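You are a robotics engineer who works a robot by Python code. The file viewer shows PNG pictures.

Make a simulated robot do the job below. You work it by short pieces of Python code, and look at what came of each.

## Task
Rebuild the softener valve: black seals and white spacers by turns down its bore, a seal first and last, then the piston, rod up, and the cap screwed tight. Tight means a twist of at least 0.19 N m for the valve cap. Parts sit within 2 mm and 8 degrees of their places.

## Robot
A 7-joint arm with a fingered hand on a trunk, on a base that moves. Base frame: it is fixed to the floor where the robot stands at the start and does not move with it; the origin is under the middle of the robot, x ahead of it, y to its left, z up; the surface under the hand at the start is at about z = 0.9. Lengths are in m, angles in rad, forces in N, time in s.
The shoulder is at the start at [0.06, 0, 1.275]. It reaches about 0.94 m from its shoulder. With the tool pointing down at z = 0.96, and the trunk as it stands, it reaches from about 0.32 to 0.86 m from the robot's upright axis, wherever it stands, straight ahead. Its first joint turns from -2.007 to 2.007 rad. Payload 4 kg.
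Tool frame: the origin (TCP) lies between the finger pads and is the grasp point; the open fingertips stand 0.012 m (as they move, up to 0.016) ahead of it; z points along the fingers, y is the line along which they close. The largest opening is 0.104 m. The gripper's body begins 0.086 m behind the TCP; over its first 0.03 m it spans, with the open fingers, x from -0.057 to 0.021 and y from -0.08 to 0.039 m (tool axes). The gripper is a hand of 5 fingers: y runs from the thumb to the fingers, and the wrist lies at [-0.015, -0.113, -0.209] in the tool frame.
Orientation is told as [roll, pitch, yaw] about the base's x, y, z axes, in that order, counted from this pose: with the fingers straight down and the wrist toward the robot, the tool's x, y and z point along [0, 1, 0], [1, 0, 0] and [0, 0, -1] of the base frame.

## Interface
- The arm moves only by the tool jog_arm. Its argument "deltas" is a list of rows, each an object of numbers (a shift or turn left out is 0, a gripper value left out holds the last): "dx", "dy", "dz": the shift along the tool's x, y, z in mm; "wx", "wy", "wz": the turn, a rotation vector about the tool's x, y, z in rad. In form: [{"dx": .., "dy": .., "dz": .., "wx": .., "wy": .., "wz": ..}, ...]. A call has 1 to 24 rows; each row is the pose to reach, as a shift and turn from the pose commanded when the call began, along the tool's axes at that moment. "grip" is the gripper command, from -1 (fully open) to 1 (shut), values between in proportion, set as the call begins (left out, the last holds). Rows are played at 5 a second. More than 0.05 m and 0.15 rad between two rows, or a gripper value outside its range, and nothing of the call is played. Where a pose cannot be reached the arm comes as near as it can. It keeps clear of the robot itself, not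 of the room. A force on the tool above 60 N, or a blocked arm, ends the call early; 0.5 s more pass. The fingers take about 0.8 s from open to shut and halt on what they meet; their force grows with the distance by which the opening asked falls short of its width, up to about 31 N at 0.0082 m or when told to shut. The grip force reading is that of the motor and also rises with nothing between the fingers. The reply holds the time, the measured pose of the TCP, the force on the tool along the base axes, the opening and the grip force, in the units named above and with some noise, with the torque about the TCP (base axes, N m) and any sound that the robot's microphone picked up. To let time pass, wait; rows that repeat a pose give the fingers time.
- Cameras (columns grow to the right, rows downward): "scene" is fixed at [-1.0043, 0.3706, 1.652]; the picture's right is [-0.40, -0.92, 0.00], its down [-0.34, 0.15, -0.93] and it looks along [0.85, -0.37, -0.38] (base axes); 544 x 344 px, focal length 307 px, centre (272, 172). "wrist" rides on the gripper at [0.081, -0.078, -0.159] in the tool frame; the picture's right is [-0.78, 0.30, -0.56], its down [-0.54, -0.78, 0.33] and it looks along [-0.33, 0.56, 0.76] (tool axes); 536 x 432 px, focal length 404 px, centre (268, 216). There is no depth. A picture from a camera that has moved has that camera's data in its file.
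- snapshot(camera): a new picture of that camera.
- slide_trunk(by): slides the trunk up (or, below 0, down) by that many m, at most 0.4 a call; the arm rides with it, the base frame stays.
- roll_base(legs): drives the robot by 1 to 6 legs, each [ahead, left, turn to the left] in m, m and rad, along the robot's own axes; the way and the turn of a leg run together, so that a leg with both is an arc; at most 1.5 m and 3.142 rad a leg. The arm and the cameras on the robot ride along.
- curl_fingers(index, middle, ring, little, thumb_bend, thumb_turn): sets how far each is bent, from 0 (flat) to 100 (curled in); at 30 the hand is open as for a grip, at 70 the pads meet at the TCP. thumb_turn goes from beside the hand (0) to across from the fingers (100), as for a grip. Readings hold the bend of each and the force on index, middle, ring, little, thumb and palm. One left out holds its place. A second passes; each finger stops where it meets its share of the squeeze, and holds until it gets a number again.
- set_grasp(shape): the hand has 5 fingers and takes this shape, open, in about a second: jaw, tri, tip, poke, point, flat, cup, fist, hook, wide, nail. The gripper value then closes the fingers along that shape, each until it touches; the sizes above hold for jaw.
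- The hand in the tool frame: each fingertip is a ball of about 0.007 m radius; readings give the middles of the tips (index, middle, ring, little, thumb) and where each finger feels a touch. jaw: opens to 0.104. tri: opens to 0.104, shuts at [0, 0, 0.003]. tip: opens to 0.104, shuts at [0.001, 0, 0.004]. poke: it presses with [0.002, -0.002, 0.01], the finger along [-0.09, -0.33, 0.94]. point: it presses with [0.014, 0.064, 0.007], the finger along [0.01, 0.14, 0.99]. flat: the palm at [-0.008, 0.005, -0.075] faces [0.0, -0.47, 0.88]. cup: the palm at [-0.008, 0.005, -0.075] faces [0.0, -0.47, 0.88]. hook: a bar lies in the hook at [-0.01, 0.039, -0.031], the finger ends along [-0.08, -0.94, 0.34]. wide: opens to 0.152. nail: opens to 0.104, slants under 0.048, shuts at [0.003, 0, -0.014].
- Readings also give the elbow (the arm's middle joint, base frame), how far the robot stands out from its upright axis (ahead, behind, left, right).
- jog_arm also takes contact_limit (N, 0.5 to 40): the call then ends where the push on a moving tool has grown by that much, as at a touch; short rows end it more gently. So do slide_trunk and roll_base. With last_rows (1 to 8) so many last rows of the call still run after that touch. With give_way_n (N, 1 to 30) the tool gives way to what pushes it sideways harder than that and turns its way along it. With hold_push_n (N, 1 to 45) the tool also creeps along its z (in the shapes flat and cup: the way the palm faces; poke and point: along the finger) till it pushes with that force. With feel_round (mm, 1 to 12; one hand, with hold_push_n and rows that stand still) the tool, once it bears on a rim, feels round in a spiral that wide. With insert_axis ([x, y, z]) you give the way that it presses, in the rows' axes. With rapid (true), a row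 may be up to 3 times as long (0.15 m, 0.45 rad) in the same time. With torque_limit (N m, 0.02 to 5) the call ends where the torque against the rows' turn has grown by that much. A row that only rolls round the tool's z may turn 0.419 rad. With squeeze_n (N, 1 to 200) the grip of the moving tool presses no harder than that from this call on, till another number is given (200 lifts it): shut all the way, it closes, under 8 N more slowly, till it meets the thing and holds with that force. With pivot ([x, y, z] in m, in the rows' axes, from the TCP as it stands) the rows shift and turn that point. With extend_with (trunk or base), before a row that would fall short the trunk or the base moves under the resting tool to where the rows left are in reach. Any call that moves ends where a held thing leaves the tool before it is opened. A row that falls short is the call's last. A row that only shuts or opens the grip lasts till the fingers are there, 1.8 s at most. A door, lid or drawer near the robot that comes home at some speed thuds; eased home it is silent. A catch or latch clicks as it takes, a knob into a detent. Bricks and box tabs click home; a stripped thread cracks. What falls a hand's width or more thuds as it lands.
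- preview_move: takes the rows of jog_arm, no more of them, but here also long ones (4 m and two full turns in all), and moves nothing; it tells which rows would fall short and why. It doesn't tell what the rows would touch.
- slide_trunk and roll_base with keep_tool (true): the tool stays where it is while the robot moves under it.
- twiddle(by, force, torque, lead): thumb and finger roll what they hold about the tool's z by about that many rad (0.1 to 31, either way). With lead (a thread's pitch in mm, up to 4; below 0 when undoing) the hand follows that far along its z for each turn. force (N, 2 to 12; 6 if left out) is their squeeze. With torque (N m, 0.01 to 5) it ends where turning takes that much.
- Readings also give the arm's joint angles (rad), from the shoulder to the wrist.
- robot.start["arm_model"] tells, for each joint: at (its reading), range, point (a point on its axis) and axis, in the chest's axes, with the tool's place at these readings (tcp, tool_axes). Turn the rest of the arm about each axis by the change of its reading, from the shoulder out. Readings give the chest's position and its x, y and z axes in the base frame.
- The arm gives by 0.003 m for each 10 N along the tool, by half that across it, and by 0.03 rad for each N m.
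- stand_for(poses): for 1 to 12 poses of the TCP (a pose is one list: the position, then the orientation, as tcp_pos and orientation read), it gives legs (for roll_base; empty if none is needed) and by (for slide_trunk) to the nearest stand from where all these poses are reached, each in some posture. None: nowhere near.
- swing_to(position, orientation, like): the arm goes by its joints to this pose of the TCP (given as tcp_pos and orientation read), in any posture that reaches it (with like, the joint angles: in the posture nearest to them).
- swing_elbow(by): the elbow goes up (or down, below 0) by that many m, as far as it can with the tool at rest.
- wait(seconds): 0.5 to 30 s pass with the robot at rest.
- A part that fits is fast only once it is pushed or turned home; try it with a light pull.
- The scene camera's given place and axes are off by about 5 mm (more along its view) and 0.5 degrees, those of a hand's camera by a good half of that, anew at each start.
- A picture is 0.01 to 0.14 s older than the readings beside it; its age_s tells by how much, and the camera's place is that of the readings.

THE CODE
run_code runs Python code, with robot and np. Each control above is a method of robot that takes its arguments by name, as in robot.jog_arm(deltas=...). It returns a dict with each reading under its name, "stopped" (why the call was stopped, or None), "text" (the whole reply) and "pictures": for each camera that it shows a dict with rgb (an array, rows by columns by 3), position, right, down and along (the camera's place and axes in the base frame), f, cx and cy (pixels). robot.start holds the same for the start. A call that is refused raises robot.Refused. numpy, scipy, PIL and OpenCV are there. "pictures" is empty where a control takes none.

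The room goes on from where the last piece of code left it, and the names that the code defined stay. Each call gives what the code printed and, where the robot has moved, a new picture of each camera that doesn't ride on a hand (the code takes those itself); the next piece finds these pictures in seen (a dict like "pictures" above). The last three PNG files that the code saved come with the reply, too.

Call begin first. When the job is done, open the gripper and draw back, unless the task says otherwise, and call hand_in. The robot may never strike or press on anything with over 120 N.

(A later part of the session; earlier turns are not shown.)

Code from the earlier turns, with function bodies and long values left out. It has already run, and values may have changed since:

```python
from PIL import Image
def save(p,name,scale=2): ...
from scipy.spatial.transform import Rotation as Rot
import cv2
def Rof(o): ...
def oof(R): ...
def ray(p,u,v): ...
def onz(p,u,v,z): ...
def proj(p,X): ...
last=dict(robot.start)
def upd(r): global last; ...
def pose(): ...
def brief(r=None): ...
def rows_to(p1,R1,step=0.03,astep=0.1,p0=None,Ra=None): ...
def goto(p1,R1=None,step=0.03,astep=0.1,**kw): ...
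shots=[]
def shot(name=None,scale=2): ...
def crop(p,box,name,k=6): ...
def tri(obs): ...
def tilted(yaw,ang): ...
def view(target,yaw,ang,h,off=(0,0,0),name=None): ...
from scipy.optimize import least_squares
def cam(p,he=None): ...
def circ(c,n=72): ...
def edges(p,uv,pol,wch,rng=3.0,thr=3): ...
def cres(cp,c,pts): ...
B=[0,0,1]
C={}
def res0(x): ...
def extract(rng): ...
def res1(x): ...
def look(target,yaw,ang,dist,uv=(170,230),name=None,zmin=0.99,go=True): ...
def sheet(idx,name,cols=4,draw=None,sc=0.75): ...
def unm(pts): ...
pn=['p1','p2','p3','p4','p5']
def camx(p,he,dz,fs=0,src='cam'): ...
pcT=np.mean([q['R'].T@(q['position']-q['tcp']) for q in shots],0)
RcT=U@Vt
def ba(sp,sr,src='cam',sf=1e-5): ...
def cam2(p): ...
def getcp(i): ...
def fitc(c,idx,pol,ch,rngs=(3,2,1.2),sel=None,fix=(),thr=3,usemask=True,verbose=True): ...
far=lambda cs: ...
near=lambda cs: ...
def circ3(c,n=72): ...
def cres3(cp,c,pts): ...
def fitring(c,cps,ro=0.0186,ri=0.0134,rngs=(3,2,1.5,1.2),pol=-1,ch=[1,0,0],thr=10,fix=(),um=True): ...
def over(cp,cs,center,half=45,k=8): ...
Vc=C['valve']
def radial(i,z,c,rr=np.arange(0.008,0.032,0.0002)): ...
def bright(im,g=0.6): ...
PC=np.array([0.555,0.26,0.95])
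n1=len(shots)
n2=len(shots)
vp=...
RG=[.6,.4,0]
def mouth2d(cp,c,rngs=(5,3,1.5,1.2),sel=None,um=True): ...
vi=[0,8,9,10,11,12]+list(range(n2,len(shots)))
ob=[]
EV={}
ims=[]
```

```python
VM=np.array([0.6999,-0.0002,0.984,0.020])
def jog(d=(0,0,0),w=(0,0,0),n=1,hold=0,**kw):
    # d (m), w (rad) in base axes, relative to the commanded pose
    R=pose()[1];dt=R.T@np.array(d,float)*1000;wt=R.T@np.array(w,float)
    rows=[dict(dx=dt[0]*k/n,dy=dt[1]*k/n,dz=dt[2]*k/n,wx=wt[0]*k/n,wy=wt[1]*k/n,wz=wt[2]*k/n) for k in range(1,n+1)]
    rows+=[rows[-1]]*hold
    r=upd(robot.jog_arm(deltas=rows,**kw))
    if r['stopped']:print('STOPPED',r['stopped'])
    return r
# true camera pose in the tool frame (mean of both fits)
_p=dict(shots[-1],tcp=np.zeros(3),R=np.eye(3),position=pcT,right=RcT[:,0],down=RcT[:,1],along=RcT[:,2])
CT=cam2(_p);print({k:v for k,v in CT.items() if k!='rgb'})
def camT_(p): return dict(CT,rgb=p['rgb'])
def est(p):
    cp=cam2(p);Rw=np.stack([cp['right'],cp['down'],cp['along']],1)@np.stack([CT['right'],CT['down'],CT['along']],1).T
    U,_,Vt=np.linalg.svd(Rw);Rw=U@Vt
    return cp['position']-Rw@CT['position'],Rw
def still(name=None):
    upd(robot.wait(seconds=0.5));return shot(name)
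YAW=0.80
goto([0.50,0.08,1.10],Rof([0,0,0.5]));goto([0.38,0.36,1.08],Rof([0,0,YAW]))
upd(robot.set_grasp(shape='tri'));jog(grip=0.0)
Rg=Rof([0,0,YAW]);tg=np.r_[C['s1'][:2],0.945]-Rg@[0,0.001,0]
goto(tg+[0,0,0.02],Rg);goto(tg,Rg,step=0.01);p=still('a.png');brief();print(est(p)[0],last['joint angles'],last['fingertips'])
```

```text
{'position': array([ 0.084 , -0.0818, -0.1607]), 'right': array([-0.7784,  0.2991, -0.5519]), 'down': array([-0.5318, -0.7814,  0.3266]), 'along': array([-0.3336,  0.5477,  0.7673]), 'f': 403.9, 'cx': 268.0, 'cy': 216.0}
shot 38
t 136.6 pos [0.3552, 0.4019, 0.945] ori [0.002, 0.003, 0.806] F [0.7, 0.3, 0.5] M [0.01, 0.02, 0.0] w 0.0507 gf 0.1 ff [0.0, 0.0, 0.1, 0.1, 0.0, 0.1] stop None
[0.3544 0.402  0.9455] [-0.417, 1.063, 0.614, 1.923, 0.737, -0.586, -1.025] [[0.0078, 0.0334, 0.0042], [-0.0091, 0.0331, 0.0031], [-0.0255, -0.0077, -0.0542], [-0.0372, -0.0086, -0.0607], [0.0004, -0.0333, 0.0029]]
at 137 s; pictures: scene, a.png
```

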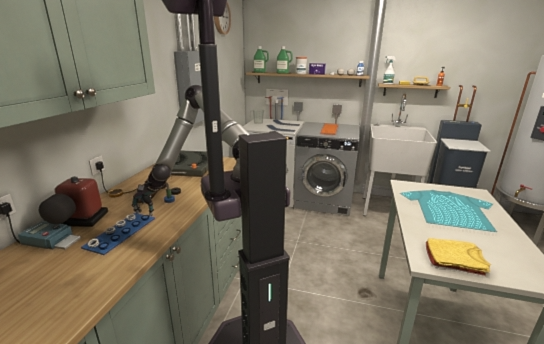

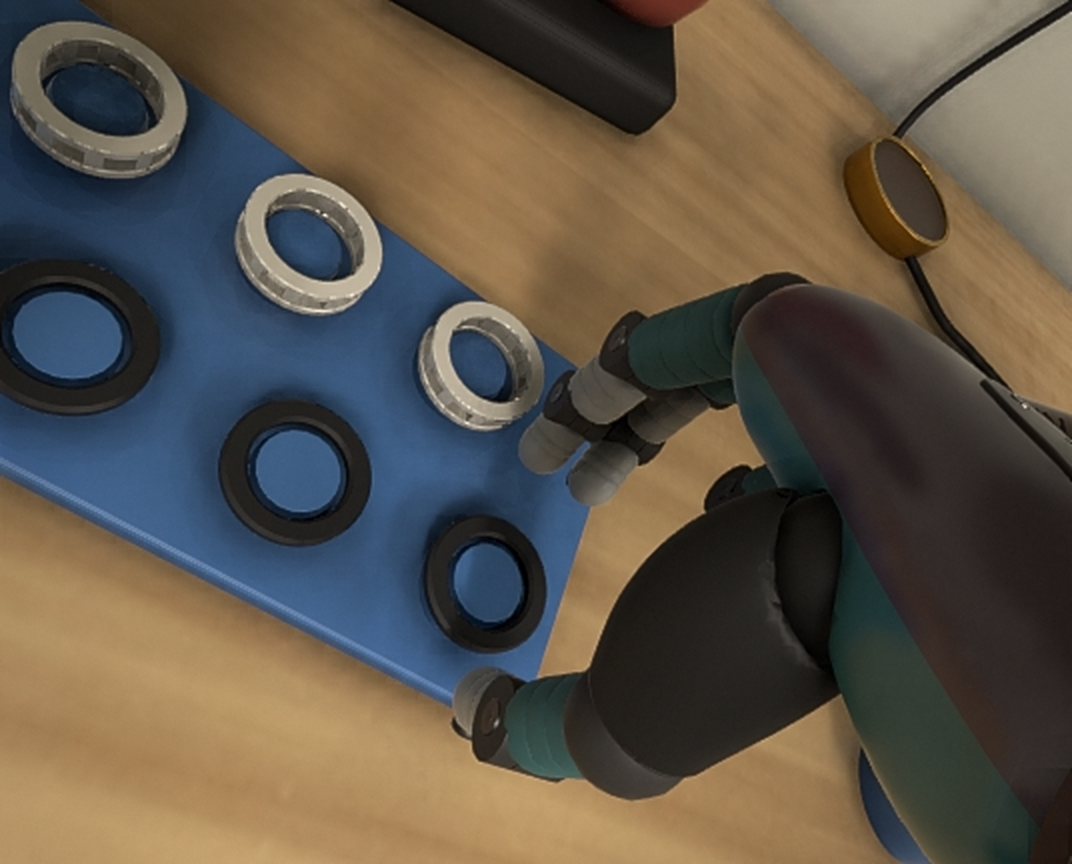

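```python
def overT(p,rings=(),tips=None,box=(190,190,330,390),k=5,g=0.7,wr=()):
    cp=camT_(p);im=bright(np.array(Image.fromarray(p['rgb']).crop(box).resize(((box[2]-box[0])*k,(box[3]-box[1])*k),Image.BICUBIC)),g)
    def dots(uv,col):
        for q in (uv-box[:2])*k: cv2.circle(im,(int(q[0]),int(q[1])),1,col,-1)
    for cc in rings: dots(proj(cp,circ3(np.array(cc)) if len(cc)==6 else circ(cc)),(255,0,0))
    for cc in wr: dots(proj(cam2(p),circ(cc)),(0,255,255))
    for t in ([] if tips is None else tips):
        t=np.array(t);d=t-cp['position'];d/=np.linalg.norm(d);a=np.cross(d,[0,0,1]);a/=np.linalg.norm(a);b=np.cross(d,a)
        an=np.linspace(0,6.283,40);dots(proj(cp,t+0.007*(np.outer(np.cos(an),a)+np.outer(np.sin(an),b))),(0,255,0))
    return im
def fit1(cp,c,pol,ch,rngs=(4,2,1.2),free=(0,1),thr=3,keep=None):
    c=np.array(c,float);free=list(free)
    for rng in rngs:
        uv=proj(cp,circ(c,120));e=edges(cp,uv,pol,ch,rng,thr)
        if keep is not None:e=e[keep(e)]
        def f(x):
            q=c.copy();q[free]=x;return cres(cp,q,e)
        sol=least_squares(f,c[free],x_scale=.001,loss='cauchy',f_scale=.25);c[free]=sol.x
    return c,len(e),round(float(np.median(np.abs(sol.fun))),2)
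t,R=est(p);c0=np.r_[R.T@(C['p1'][:3]-t),0.0105];print(c0)
print(fit1(camT_(p),c0,-1,B),fit1(camT_(p),c0,-1,B,free=(0,1,2)))
c1=np.r_[R.T@(np.r_[C['s1'][:2],0.918]-t),0.0188];print(c1)
print(fit1(camT_(p),c1,1,B),fit1(camT_(p),c1,1,B,free=(0,1,3)))
tp=[last['fingertips'][j] for j in(0,1,4)]
Image.fromarray(overT(p,[c0,c1],tp)).save('a.png')
```

```text
[0.0006 0.0003 0.0261 0.0105]
(array([-0.0001,  0.0017,  0.0261,  0.0105]), 118, 0.21) (array([0.0007, 0.0009, 0.0242, 0.0105]), 119, 0.11)
[0.0007 0.0007 0.0275 0.0188]
(array([0.0002, 0.0019, 0.0275, 0.0188]), 64, 0.13) (array([-0.0002,  0.0023,  0.0275,  0.0193]), 103, 0.22)
at 137 s; pictures: a.png
```

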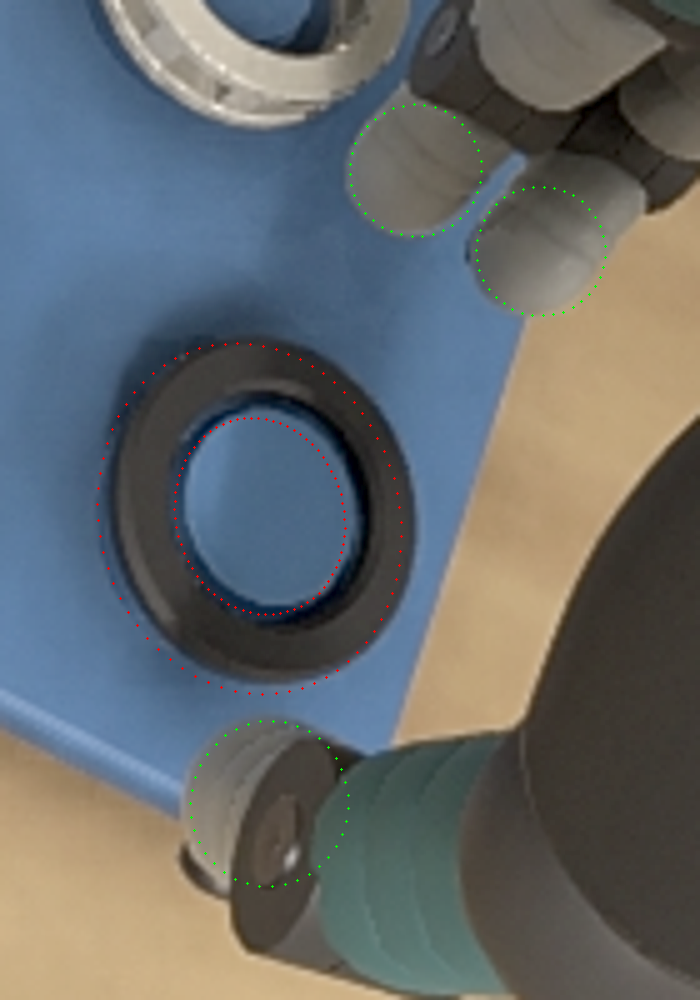

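```python
maskT=np.zeros((432,536),np.uint8)
cv2.fillPoly(maskT,[(np.array([(505,450),(545,375),(600,315),(770,262),(850,280),(1072,440),(1072,864),(560,864),(440,740),(440,660),(470,600),(520,610),(520,660),(580,650),(600,570),(610,545),(540,530)])/2).astype(np.int32)],1)
keepT=lambda e: maskT[e[:,1].astype(int),e[:,0].astype(int)]==0
LM={k:(C[k].copy(),-1,B,None) for k in pn}
for k in('w1','w2','w3'):
    LM[k]=(C[k].copy(),-1,[1,0,0],-1);LM[k+'i']=(np.r_[C[k][:2],C[k][2]+.0002,0.0134],1,[1,0,0],1)
def localize(p,skip=(),sp=0.001,sr=0.003):
    t0,R0_=est(p);x=np.zeros(6)
    def mk(x):
        R=Rot.from_rotvec(x[3:]).as_matrix()@R0_;t=t0+x[:3]
        return dict(CT,position=t+R@CT['position'],right=R@CT['right'],down=R@CT['down'],along=R@CT['along'],rgb=p['rgb']),t,R
    for rng in(4,2.5,1.2):
        cp=mk(x)[0];ee=[]
        for k,(c,pol,ch,side) in LM.items():
            if k[:2] in skip:continue
            if (c[:3]-cp['position'])@cp['along']<0.05:continue
            P=circ(c,60);uv=proj(cp,P);e=edges(cp,uv,pol,ch,rng,5)
            if len(e)<10:continue
            e=e[keepT(e)]
            if side and len(e):
                dv=(cp['position']-c[:3])[:2];dv/=np.linalg.norm(dv);j=np.argmin(np.linalg.norm(e[:,None]-uv[None],axis=2),1)
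                e=e[((P[j,:2]-c[:2])@dv)/c[3]*side>0.1]
            if len(e)>8:ee.append((c,e))
        def f(x):
            cp=mk(x)[0];r=np.concatenate([cres(cp,c,e) for c,e in ee]+[[0]])
            return np.r_[np.sign(r)*np.sqrt(np.log1p((r/0.25)**2))*.5,x[:3]/sp,x[3:]/sr]
        x=least_squares(f,x,x_scale=.001).x
    cp,t,R=mk(x);print('loc',len(ee),'dx',x,'t',t,'o',oof(R),'med',np.median(np.abs(np.concatenate([cres(cp,c,e) for c,e in ee]+[[0]]))).round(2));return t,R
t,R=localize(p);print(R.T@(np.r_[C['s1'][:2],0.918]-t))
```

```text
loc 9 dx [-0.0011 -0.0005 -0.0006  0.0003  0.0017 -0.0012] t [0.3533 0.4015 0.945 ] o [0.0037 0.0034 0.8057] med 0.12
[0.0002 0.0018 0.027 ]
at 137 s; pictures: none, as the robot has not moved
```

```python
def align_to(ringw,ringT,Rw,t,R,n=3,**kw):
    tg=np.array(ringw)-Rw@np.array(ringT)
    w=Rot.from_matrix(Rw@R.T).as_rotvec()
    return jog(tg-t,w,n=n,**kw)
ringw=np.r_[C['s1'][:2],0.918];RT=[0,0.001,0.0065]
align_to(ringw,RT,Rg,t,R,n=4,contact_limit=5);brief()
p=still();t,R=localize(p);print(R.T@(ringw-t))
Image.fromarray(overT(p,[np.r_[R.T@(ringw-t),0.0186]],[last['fingertips'][j] for j in(0,1,4)])).save('a.png')
```

```text
t 137.8 pos [0.3543, 0.4018, 0.9251] ori [0.0, 0.004, 0.798] F [-0.9, 1.5, -0.7] M [0.03, 0.01, 0.0] w 0.0507 gf 0.1 ff [0.1, 0.0, 0.1, 0.0, 0.0, 0.1] stop None
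shot 39
loc 8 dx [-0.0006  0.0001  0.0006  0.0018  0.0026 -0.001 ] t [0.3532 0.4025 0.925 ] o [0.0034 0.0042 0.7973] med 0.14
[-0.0005  0.0011  0.007 ]
at 138 s; pictures: scene, a.png
```

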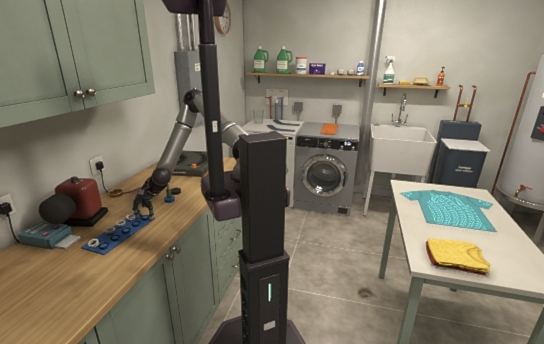

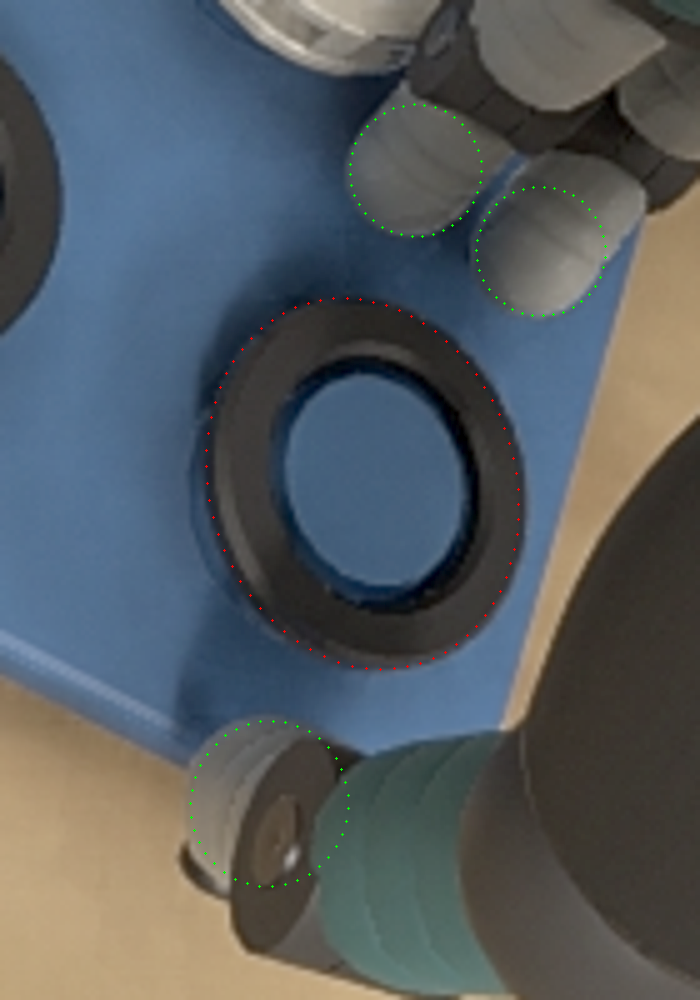

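```python
jog([0,0,-0.0007])
r=jog(grip=1,squeeze_n=3,hold=3);print(r['text'])
p=still();t,R=localize(p,skip=('p1',));print(R.T@(ringw-t));brief()
Image.fromarray(overT(p,[np.r_[R.T@(ringw-t),0.0186]],[last['fingertips'][j] for j in(0,1,4)])).save('a.png')
```

```text
clock: 140.4
tcp_pos: [0.3549, 0.4018, 0.9228]
orientation: [-0.002, 0.004, 0.798]
wrist_force: [0.6, -1.0, 0.6]
mean force: [-0.07, 0.14, -0.14]
moment: [-0.01, 0.03, 0.0]
width: 0.0301
grasp_force: 3.6
shape: tri
bend: [59.0, 59.0, 98.0, 99.0, 58.0, 100.0]
finger forces: [2.0, 1.8, 0.0, 0.1, 3.9, 0.1]
fingertips: [[0.0095, 0.0206, 0.0044], [-0.009, 0.022, 0.0038], [-0.0251, -0.0067, -0.0584], [-0.0366, -0.0072, -0.0652], [-0.0001, -0.0239, 0.0029]]
touch: [[0.0061, 0.0175, 0.0036], [-0.0056, 0.0175, 0.0043], -, -, [0.0008, -0.018, 0.0035]]
joint angles: [-0.424, 1.129, 0.606, 1.894, 0.689, -0.616, -0.997]
elbow: [0.3484, 0.1284, 1.4289]
joints allow a turn about the tool's z of: [5.76, -3.665]
trunk travel left (down, up): [-0.86, 0.13]
robot x, y, heading: [0.0003, 0.0018, -0.003]
stands out: [0.426, 0.276, 0.45, 0.276]
chest position: [0.0012, 0.003, 1.2785]
chest axes: [[1.0, 0.0, -0.0014], [0.0, 1.0, -0.0018], [0.0014, 0.0018, 1.0]]
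shot 40
loc 7 dx [-0.0013 -0.0002  0.0006  0.0008  0.0045 -0.0004] t [0.3536 0.4022 0.9238] o [0.0029 0.0054 0.7978] med 0.14
[-0.      0.001   0.0058]
t 140.9 pos [0.355, 0.4018, 0.9229] ori [-0.002, 0.004, 0.798] F [0.2, -0.3, -0.7] M [0.0, 0.0, 0.0] w 0.0296 gf 2.8 ff [2.0, 1.7, 0.1, 0.0, 3.8, 0.1] stop None
at 141 s; pictures: scene, a.png
```

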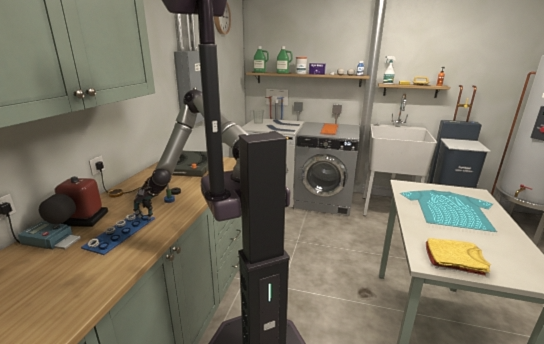

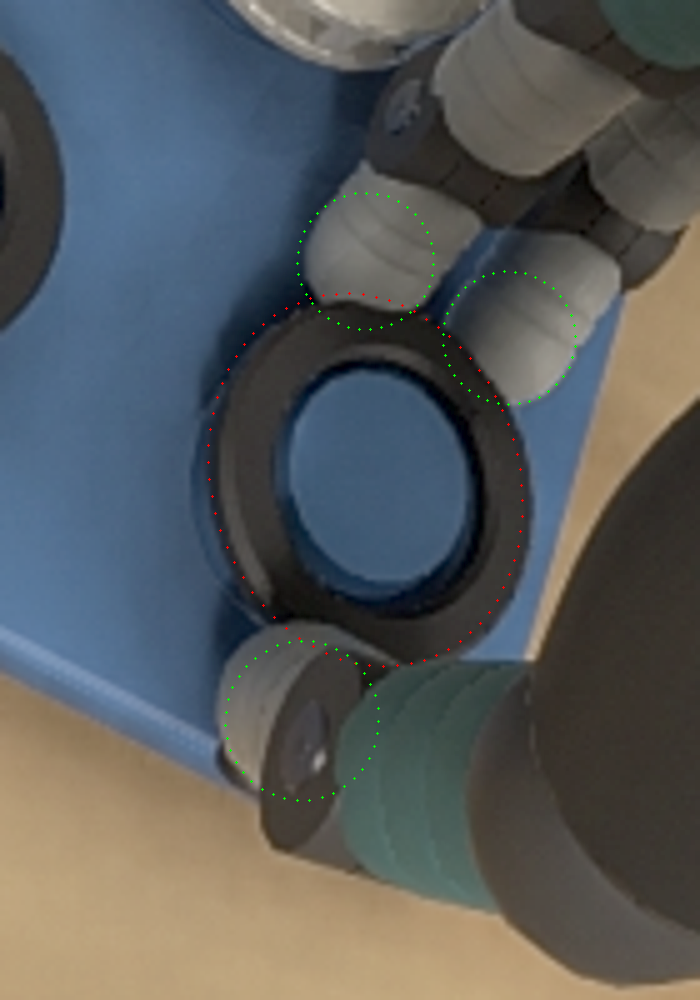

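```python
def prof_edges(cp,c,pol,ch,rng,thr,keep):
    uv=proj(cp,circ3(np.r_[c[:4],0,0],120));e=edges(cp,uv,pol,ch,rng,thr);return e[keep(e)]
jog([0,0,0.0025]);pa=still();ta,Ra=localize(pa,skip=('p1',));brief();print(last['text'].split('touch:')[1].split('\n')[0])
r=jog(grip=0.1,hold=2);pb=still();tb,Rb=localize(pb,skip=('p1',));brief()
Image.fromarray(np.hstack([overT(q,[np.r_[R_.T@(np.r_[ringw[:2],z]-t_),0.0186]],box=(210,220,320,350),k=6) for q,t_,R_,z in((pa,ta,Ra,.9205),(pb,tb,Rb,.918))])).save('a.png')
```

```text
shot 41
loc 7 dx [-0.0005 -0.0003  0.      0.0001  0.0039 -0.0005] t [0.3534 0.4021 0.926 ] o [0.0024 0.006  0.7976] med 0.19
t 142.3 pos [0.3536, 0.4018, 0.9261] ori [-0.002, 0.004, 0.798] F [0.0, 0.7, -0.2] M [-0.02, -0.03, 0.01] w 0.03 gf 3.5 ff [2.2, 1.6, 0.0, 0.1, 3.9, 0.1] stop None
 [[0.0064, 0.0168, 0.0036], [-0.0065, 0.0173, 0.0034], -, -, [0.0016, -0.0189, 0.0027]]
shot 42
loc 7 dx [-0.0005 -0.0004  0.      0.0003  0.0036 -0.0007] t [0.3533 0.4021 0.926 ] o [0.0023 0.0057 0.7975] med 0.17
t 144.3 pos [0.3536, 0.4019, 0.9261] ori [-0.002, 0.004, 0.798] F [-0.1, -0.3, 0.5] M [0.03, 0.02, -0.01] w 0.0461 gf 0.1 ff [0.1, 0.0, 0.1, 0.1, 0.0, 0.1] stop None
at 144 s; pictures: scene, a.png
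```

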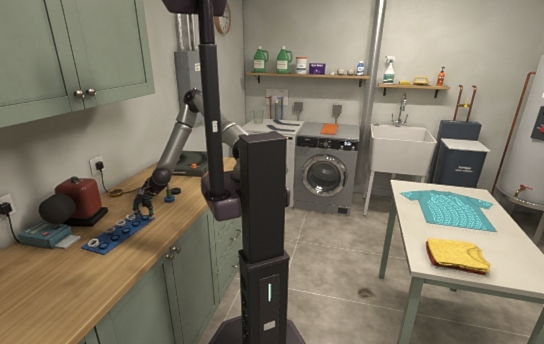

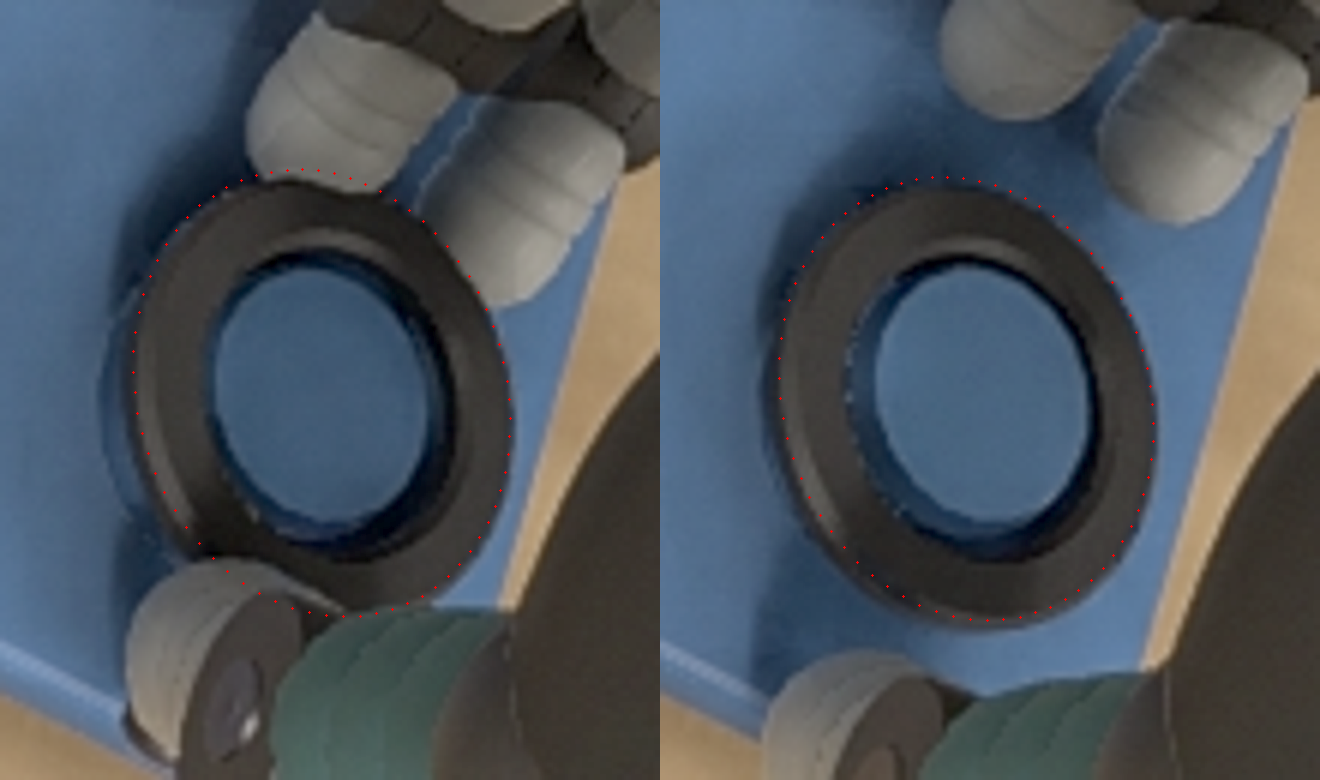

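```python
def touch(): 
    tx=last['text'];return tx.split('touch:')[1].split('\n')[0] if 'touch:' in tx else None
jog([0,0,-0.0018],hold=1);p=still();t,R=localize(p);print(R.T@(ringw-t));zT=(R.T@(ringw-t))[2]
jog(grip=1,squeeze_n=3,hold=3);brief();print(touch())
jog([0,0,0.012],n=4);jog([0,0,0.10],n=5);brief()
goto([0.47,0.17,1.07],Rof([0,0,0.45]))
p=still();brief();print(touch())
Image.fromarray(overT(p,[[0,0,zT,0.0186]],box=(210,220,320,350),k=7)).save('a.png')
```

```text
shot 43
loc 8 dx [-0.0008 -0.0003 -0.0007  0.0013  0.0034 -0.0004] t [0.353  0.4026 0.9238] o [0.003  0.004  0.7975] med 0.13
[-0.0007  0.0012  0.0058]
t 146.8 pos [0.3537, 0.4028, 0.9244] ori [-0.002, 0.004, 0.798] F [0.3, 0.8, -0.4] M [-0.01, 0.02, 0.01] w 0.0309 gf 2.8 ff [2.2, 1.3, 0.0, 0.0, 3.2, 0.1] stop None
 [[0.0057, 0.0175, 0.0045], [-0.0057, 0.017, 0.0033], -, -, [0.0011, -0.0187, 0.003]]
STOPPED stopped in row 4: the held thing left the tool; the commanded pose is now the measured one
t 149.1 pos [0.3538, 0.4019, 0.9639] ori [-0.002, 0.006, 0.798] F [0.1, 0.5, -0.3] M [0.0, 0.01, 0.02] w 0.0144 gf 0.1 ff [0.1, 0.0, 0.1, 0.1, 0.1, 0.0] stop stopped in row 4: the held thing left the tool; the commanded pose is now the measured one
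shot 44
t 152.3 pos [0.4718, 0.1705, 1.0705] ori [0.005, -0.007, 0.453] F [-0.4, -0.7, -0.6] M [-0.02, -0.04, 0.02] w 0.0001 gf 3.0 ff [0.0, 0.0, 0.1, 0.0, 0.1, 0.1] stop None
None
at 152 s; pictures: scene, a.png
```

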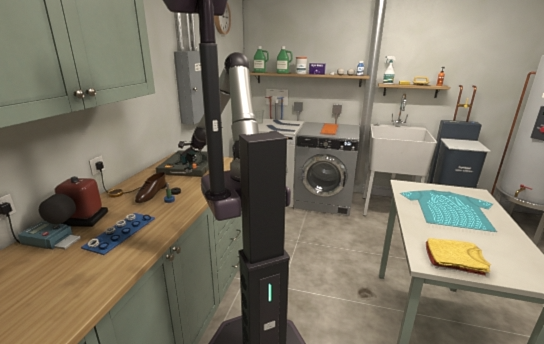

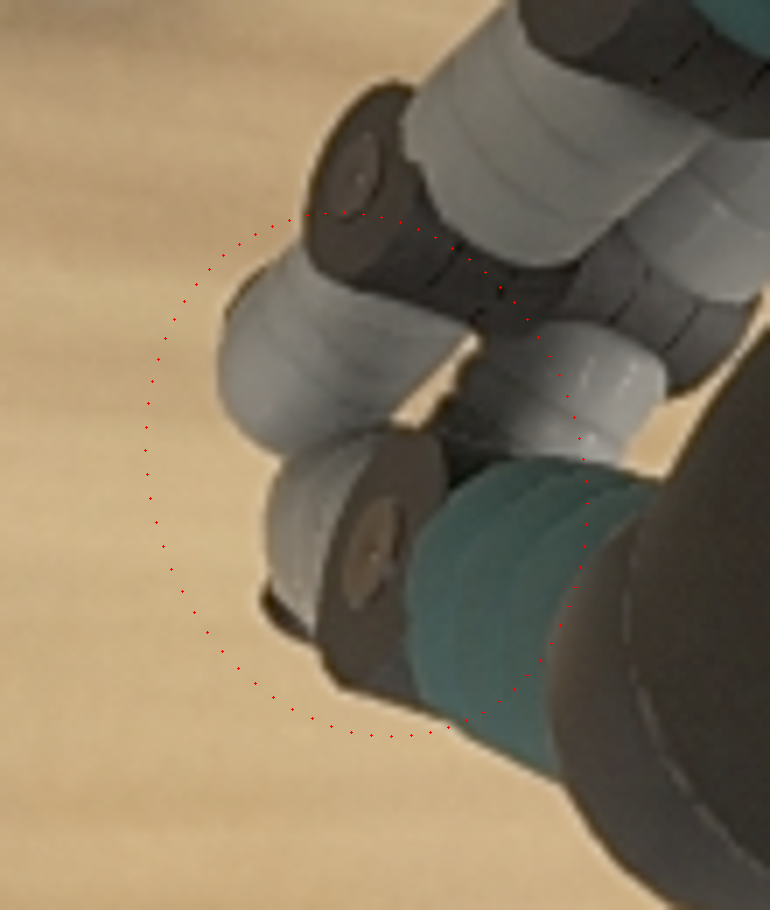

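```python
jog(grip=0.0)
goto([0.38,0.36,1.03],Rg);goto([0.352,0.400,0.985],Rg);p=still('a.png');t,R=localize(p,skip=('p1',));print(last['text'])
```

```text
shot 45
loc 8 dx [-0.0005  0.0007  0.0002  0.0007  0.0014 -0.    ] t [0.3499 0.3986 0.9848] o [ 0.0035 -0.0003  0.8009] med 0.11
clock: 157.1
tcp_pos: [0.3503, 0.3983, 0.9843]
orientation: [0.002, -0.001, 0.8]
wrist_force: [-0.6, 1.0, 0.0]
mean force: [0.39, 0.3, 0.0]
moment: [-0.04, -0.02, 0.01]
width: 0.051
grasp_force: 0.0
shape: tri
bend: [50.0, 50.0, 95.0, 96.0, 51.0, 100.0]
finger forces: [0.0, 0.0, 0.0, 0.1, 0.0, 0.1]
fingertips: [[0.0089, 0.0331, 0.0042], [-0.0086, 0.0336, 0.0047], [-0.0242, -0.0078, -0.0564], [-0.0367, -0.0086, -0.0617], [-0.0001, -0.034, 0.0026]]
joint angles: [-0.435, 0.934, 0.604, 1.974, 0.827, -0.534, -1.035]
elbow: [0.3164, 0.1183, 1.4902]
trunk travel left (down, up): [-0.861, 0.129]
robot x, y, heading: [0.0003, 0.0018, -0.003]
stands out: [0.411, 0.276, 0.451, 0.276]
chest position: [0.0027, 0.002, 1.2817]
chest axes: [[1.0, 0.0, -0.0013], [0.0, 1.0, -0.0018], [0.0013, 0.0018, 1.0]]
at 157 s; pictures: scene, a.png
```

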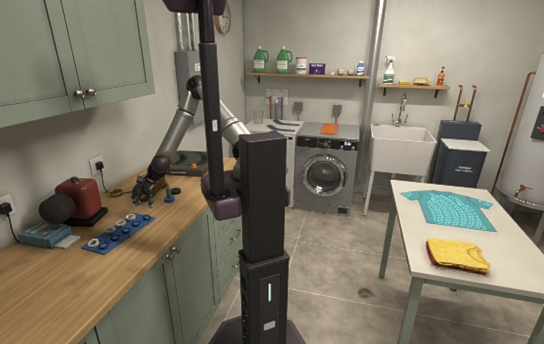

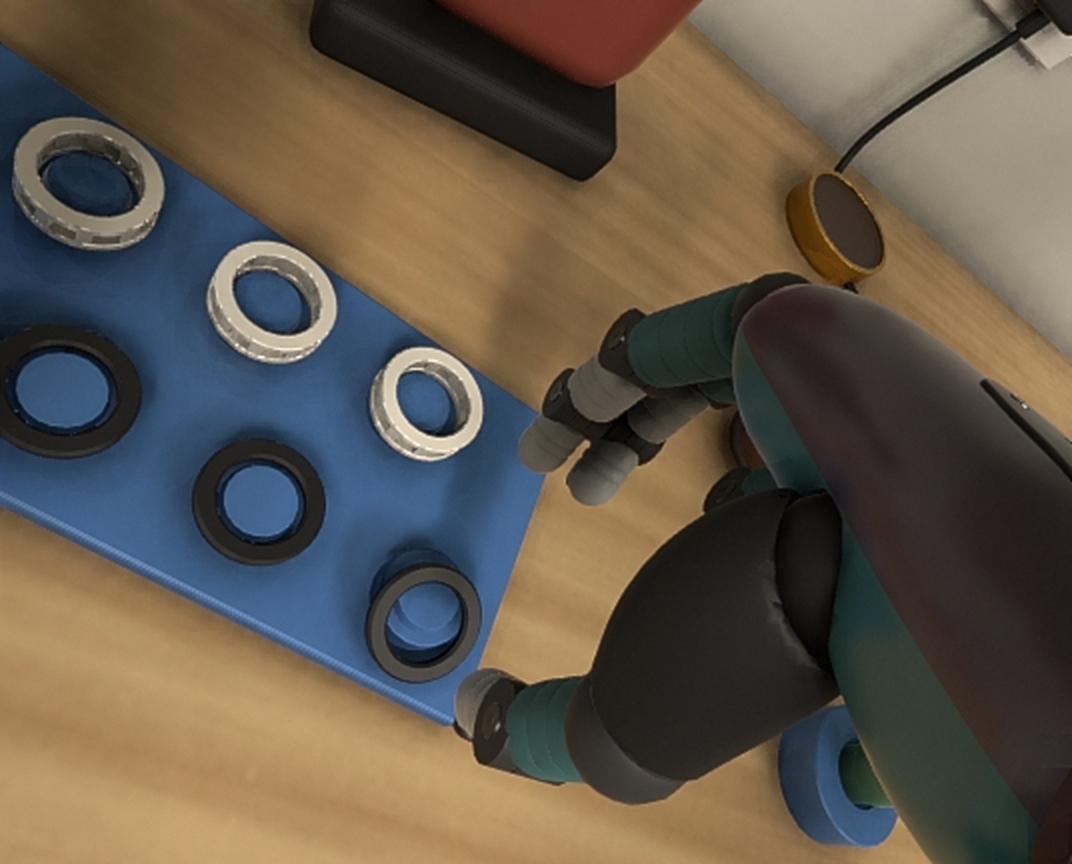

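```python
gone={'p1'}
def approach(ringw,RT,Rw=None,grip=0.0,skip=(),hi=0.022):
    Rw=Rg if Rw is None else Rw
    tg=np.array(ringw)-Rw@np.array(RT)
    goto(tg+[0,0,hi],Rw,grip=grip,step=0.02)
    p=still();t,R=localize(p,skip=gone|set(skip))
    align_to(ringw,RT,Rw,t,R,n=4,contact_limit=5)
    p=still();t,R=localize(p,skip=gone|set(skip));e=R.T@(np.array(ringw)-t);print('ring in tool',e)
    if np.linalg.norm(e-RT)>0.0005:
        align_to(ringw,RT,Rw,t,R,n=1,contact_limit=5)
        p=still();t,R=localize(p,skip=gone|set(skip));e=R.T@(np.array(ringw)-t);print('ring in tool',e)
    return e
ringw=np.r_[C['s2'][:2],0.918]
e=approach(ringw,[0,0.0005,0.0035])
jog(grip=1,squeeze_n=2,hold=3);brief();print(touch(),last['fingertips'])
q0=still()
jog([0,0,0.0025]);q1=still();brief();print(touch(),last['fingertips'])
upd(robot.wait(seconds=6));q2=shot();brief();print(touch(),last['fingertips'])
Image.fromarray(np.hstack([overT(q,[np.r_[e,0.0186]],box=(215,225,315,345),k=5) for q in(q0,q1,q2)])).save('a.png')
```

```text
shot 46
loc 7 dx [-0.0013  0.0005 -0.0007  0.0007  0.0023 -0.0004] t [0.3115 0.4431 0.9428] o [ 0.0044 -0.0002  0.8007] med 0.12
shot 47
loc 7 dx [-0.0014  0.0002 -0.0004  0.001   0.0026 -0.0012] t [0.3134 0.4428 0.9228] o [-0.004  -0.0025  0.8022] med 0.12
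ring in tool [ 0.0009 -0.0004  0.0048]
shot 48
loc 7 dx [-0.0005 -0.0003  0.0003  0.001   0.0018 -0.0006] t [0.3111 0.4424 0.9214] o [0.0046 0.002  0.8018] med 0.13
ring in tool [-0.0005  0.0015  0.0034]
t 164.1 pos [0.3127, 0.4428, 0.9214] ori [0.003, 0.002, 0.802] F [-0.7, 0.3, 0.5] M [-0.03, -0.01, 0.0] w 0.029 gf 2.0 ff [1.3, 1.0, 0.1, 0.0, 2.1, 0.0] stop None
 [[0.0062, 0.0147, 0.0033], [-0.0069, 0.0163, 0.0029], -, -, [0.0004, -0.0182, 0.003]] [[0.0098, 0.0195, 0.0038], [-0.0088, 0.0232, 0.0037], [-0.0249, -0.0058, -0.0589], [-0.0362, -0.0082, -0.0645], [-0.0007, -0.0249, 0.0035]]
shot 49
shot 50
t 165.7 pos [0.3134, 0.4423, 0.9223] ori [0.003, 0.0, 0.801] F [0.7, 1.3, 0.1] M [0.02, -0.01, -0.01] w 0.0243 gf 2.1 ff [1.4, 0.6, 0.0, 0.0, 1.3, 0.0] stop None
 [[0.007, 0.0131, 0.0066], [-0.0058, 0.0137, 0.0058], -, -, [0.0002, -0.0163, 0.0067]] [[0.0091, 0.0179, 0.0037], [-0.0088, 0.0186, 0.0038], [-0.0249, -0.0058, -0.0589], [-0.0362, -0.0082, -0.0645], [-0.0001, -0.0223, 0.0036]]
shot 51
t 171.7 pos [0.3133, 0.4422, 0.9222] ori [0.003, 0.002, 0.801] F [0.3, 0.2, 0.6] M [0.03, 0.04, 0.0] w 0.0249 gf 2.1 ff [1.4, 0.7, 0.0, 0.0, 1.4, 0.0] stop None
 [[0.0067, 0.0124, 0.0061], [-0.0059, 0.0138, 0.0059], -, -, [-0.0003, -0.0159, 0.006]] [[0.0091, 0.0179, 0.0037], [-0.0088, 0.0186, 0.0038], [-0.0249, -0.0058, -0.0589], [-0.0362, -0.0082, -0.0645], [-0.0001, -0.0223, 0.0036]]
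at 172 s; pictures: scene, a.png
```

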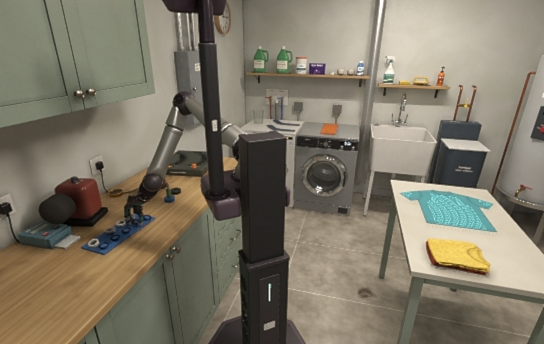

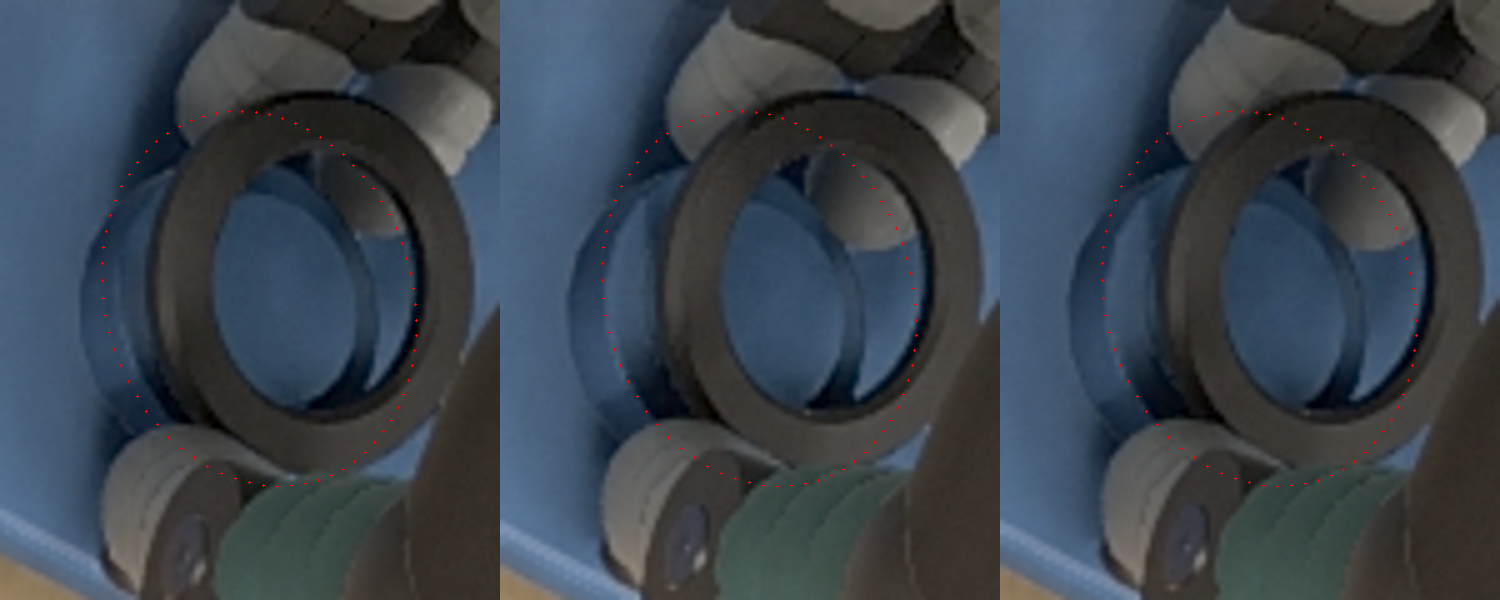

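```python
qs=[]
for g in(0.44,0.37,0.1):
    jog(grip=g,hold=2);qs.append(still());brief();print(touch(),[last['fingertips'][j] for j in(0,1,4)],last['bend'])
Image.fromarray(np.hstack([overT(q,[np.r_[e,0.0186]],box=(215,225,315,345),k=5) for q in qs])).save('a.png')
```

```text
shot 52
t 173.4 pos [0.3133, 0.442, 0.9221] ori [0.001, 0.002, 0.803] F [-0.7, -0.1, -0.5] M [0.02, -0.01, -0.01] w 0.0288 gf 0.2 ff [0.0, 0.0, 0.0, 0.0, 0.2, 0.0] stop None
None [[0.0088, 0.0225, 0.0039], [-0.0089, 0.0226, 0.0042], [0.0, -0.0229, 0.0034]] [58.0, 58.0, 96.0, 97.0, 59.0, 100.0]
shot 53
t 174.8 pos [0.3133, 0.4421, 0.9221] ori [0.001, 0.002, 0.803] F [-0.1, 0.1, -0.7] M [-0.03, -0.01, 0.0] w 0.0326 gf 0.0 ff [0.0, 0.1, 0.0, 0.0, 0.0, 0.0] stop None
None [[0.0075, 0.0244, 0.0036], [-0.0094, 0.0239, 0.0043], [0.0, -0.0236, 0.0031]] [57.0, 57.0, 95.0, 96.0, 58.0, 100.0]
shot 54
t 176.6 pos [0.3133, 0.4421, 0.9221] ori [0.001, 0.002, 0.803] F [0.5, -0.4, -0.2] M [-0.03, -0.02, -0.03] w 0.0449 gf 0.0 ff [0.0, 0.0, 0.0, 0.0, 0.0, 0.0] stop None
None [[0.0077, 0.0313, 0.0038], [-0.0086, 0.031, 0.0034], [-0.0001, -0.0313, 0.0029]] [52.0, 52.0, 95.0, 96.0, 54.0, 100.0]
at 177 s; pictures: scene, a.png
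```

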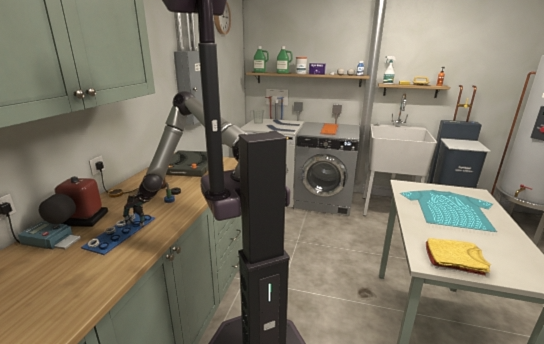

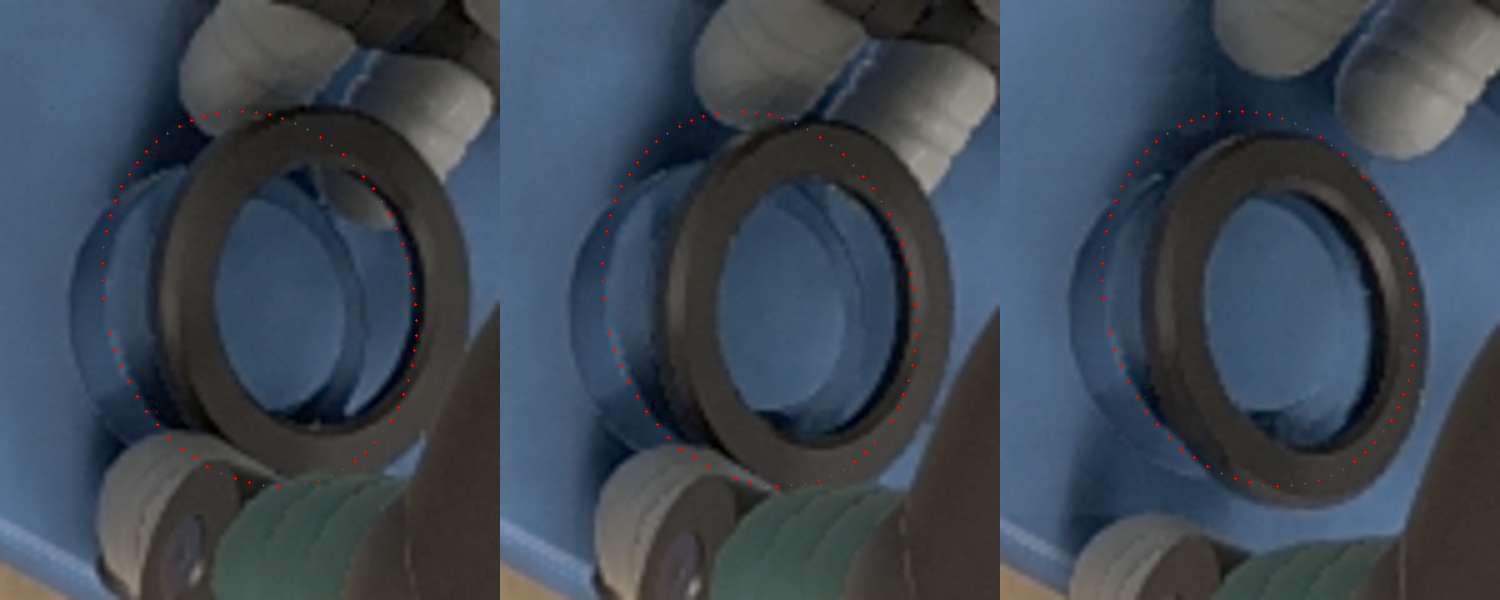

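```python
for i in range(49,55): localize(shots[i],skip=('p1','p2'))
gone={'p1','p2'}
jog([0,0,0.04],n=4)
ringw=np.r_[C['w1'][:2],0.9215]
e=approach(ringw,[0,0.0005,0.0055],hi=0.03)
def st(tag=''):
    mf=last['text'].split('mean force:')[1].split('\n')[0] if 'mean force' in last['text'] else None
    print(tag,last['clock'],'z',last['tcp_pos'][2],'w',last['width'],'ff',[last['finger forces'][j] for j in(0,1,4)],'mF',mf,'touch',touch(),'tips',[last['fingertips'][j] for j in(0,1,4)])
upd(robot.wait(seconds=2));st('free')
jog(grip=1,squeeze_n=3,hold=3);st('closed');q0=shot()
upd(robot.wait(seconds=2));st('wait');q1=shot()
Image.fromarray(np.hstack([overT(q,[np.r_[e-[0,0,.005],0.0186]],box=(215,225,315,345),k=5) for q in(q0,q1)])).save('a.png')
```

```text
loc 6 dx [-0.0004 -0.0003  0.0002  0.0013  0.0027 -0.0002] t [0.3117 0.4427 0.9215] o [0.0038 0.0012 0.8015] med 0.19
loc 6 dx [-0.0006 -0.0001  0.0002  0.0005  0.0027  0.001 ] t [0.3124 0.4428 0.9228] o [0.0041 0.0012 0.8024] med 0.17
loc 6 dx [-0.0006  0.0001  0.0003  0.0005  0.0019  0.0011] t [0.3124 0.4428 0.9228] o [0.0035 0.0018 0.8025] med 0.14
loc 6 dx [-0.0006  0.0001  0.0002  0.0015  0.0032  0.0006] t [0.3123 0.4426 0.9227] o [0.004  0.002  0.8031] med 0.2
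loc 6 dx [-0.0006  0.0001  0.0002  0.0016  0.003   0.0005] t [0.3123 0.4427 0.9227] o [0.004  0.0017 0.803 ] med 0.19
loc 6 dx [-0.0006  0.      0.0003  0.0012  0.0027  0.0005] t [0.3123 0.4427 0.9227] o [0.0036 0.0019 0.803 ] med 0.19
shot 55
loc 5 dx [-0.0006  0.0003 -0.0004 -0.0001  0.0022  0.0016] t [0.3739 0.4638 0.9561] o [0.0025 0.0029 0.804 ] med 0.11
shot 56
loc 5 dx [-0.0003  0.0008 -0.0001 -0.0009  0.0027  0.0017] t [0.3724 0.4619 0.9263] o [-0.0042  0.0023  0.7952] med 0.12
ring in tool [-0.0004  0.0014  0.0048]
shot 57
loc 5 dx [ 0.0001  0.0004  0.0004 -0.0002  0.0035  0.0006] t [0.3732 0.4624 0.9265] o [-0.001  -0.0046  0.7952] med 0.13
ring in tool [-0.0002  0.0005  0.005 ]
free 185.1 z 0.9266 w 0.0502 ff [0.0, 0.1, 0.1] mF  [0.02, 0.22, -0.13] touch None tips [[0.0079, 0.0334, 0.004], [-0.0089, 0.0328, 0.0045], [0.0001, -0.0343, 0.0028]]
closed 186.8 z 0.9265 w 0.0311 ff [1.2, 2.2, 3.1] mF  [0.19, 0.09, 0.18] touch  [[0.007, 0.0184, 0.004], [-0.0057, 0.0161, 0.0043], -, -, [0.0006, -0.019, 0.0035]] tips [[0.0088, 0.0219, 0.0046], [-0.0086, 0.0212, 0.004], [0.0, -0.0246, 0.0023]]
shot 58
wait 188.8 z 0.9266 w 0.0311 ff [1.1, 2.0, 3.1] mF  [0.07, 0.0, 0.01] touch  [[0.007, 0.0177, 0.0041], [-0.0053, 0.0168, 0.0037], -, -, [0.0003, -0.0191, 0.0028]] tips [[0.0088, 0.0219, 0.0046], [-0.0086, 0.0212, 0.004], [0.0, -0.0246, 0.0023]]
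shot 59
at 189 s; pictures: scene, a.png
```

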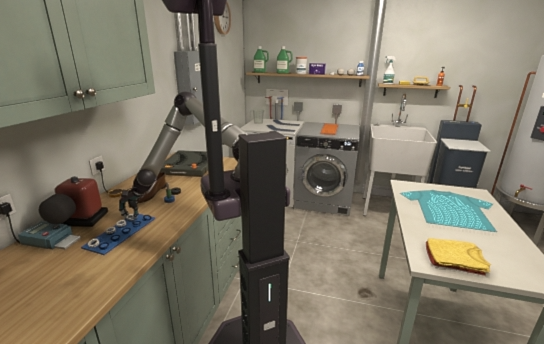

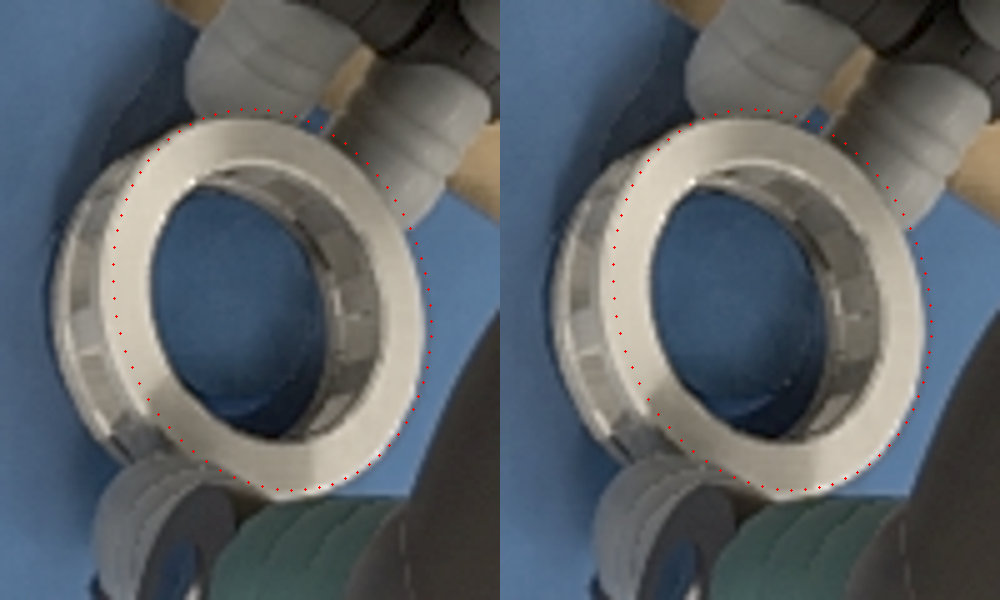

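```python
jog([0,0,-0.002],hold=2);st('down');q0=shot()
upd(robot.wait(seconds=1));st('wait');
upd(robot.wait(seconds=3));st('wait');q1=shot()
localize(q0,skip=('p1','p2','w1'));localize(q1,skip=('p1','p2','w1'))
Image.fromarray(np.hstack([overT(q,[np.r_[e-[0,0,.005],0.0186]],box=(215,225,315,345),k=5) for q in(q0,q1)])).save('a.png')
```

```text
down 189.5 z 0.9253 w 0.0312 ff [1.4, 1.9, 3.3] mF  [-0.33, -0.74, 2.35] touch  [[0.0074, 0.0174, 0.005], [-0.0055, 0.016, 0.0039], -, -, [0.0011, -0.0182, 0.0029]] tips [[0.0079, 0.0221, 0.0037], [-0.0086, 0.0212, 0.004], [0.0, -0.0246, 0.0023]]
shot 60
wait 190.5 z 0.9252 w 0.0313 ff [1.6, 1.8, 3.4] mF  [0.0, -0.35, 2.3] touch  [[0.0069, 0.0168, 0.004], [-0.0063, 0.0168, 0.0042], -, -, [0.0011, -0.0189, 0.0027]] tips [[0.0079, 0.0221, 0.0037], [-0.0086, 0.0212, 0.004], [0.0, -0.0246, 0.0023]]
wait 193.5 z 0.925 w 0.0326 ff [1.5, 2.2, 3.4] mF  [-0.01, -0.12, 2.39] touch  [[0.0071, 0.0172, 0.003], [-0.0056, 0.0161, 0.0036], -, -, [0.0001, -0.019, 0.0031]] tips [[0.008, 0.0221, 0.003], [-0.0086, 0.0212, 0.004], [0.0, -0.0246, 0.0023]]
shot 61
loc 5 dx [ 0.0004  0.0008 -0.0001 -0.0002  0.003   0.0025] t [0.3732 0.4632 0.9257] o [-0.0016 -0.0058  0.7967] med 0.12
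loc 5 dx [ 0.0003  0.0008 -0.0001 -0.0008  0.003   0.0039] t [0.3731 0.4633 0.9253] o [-0.0015 -0.0066  0.7961] med 0.16
at 194 s; pictures: scene, a.png
```

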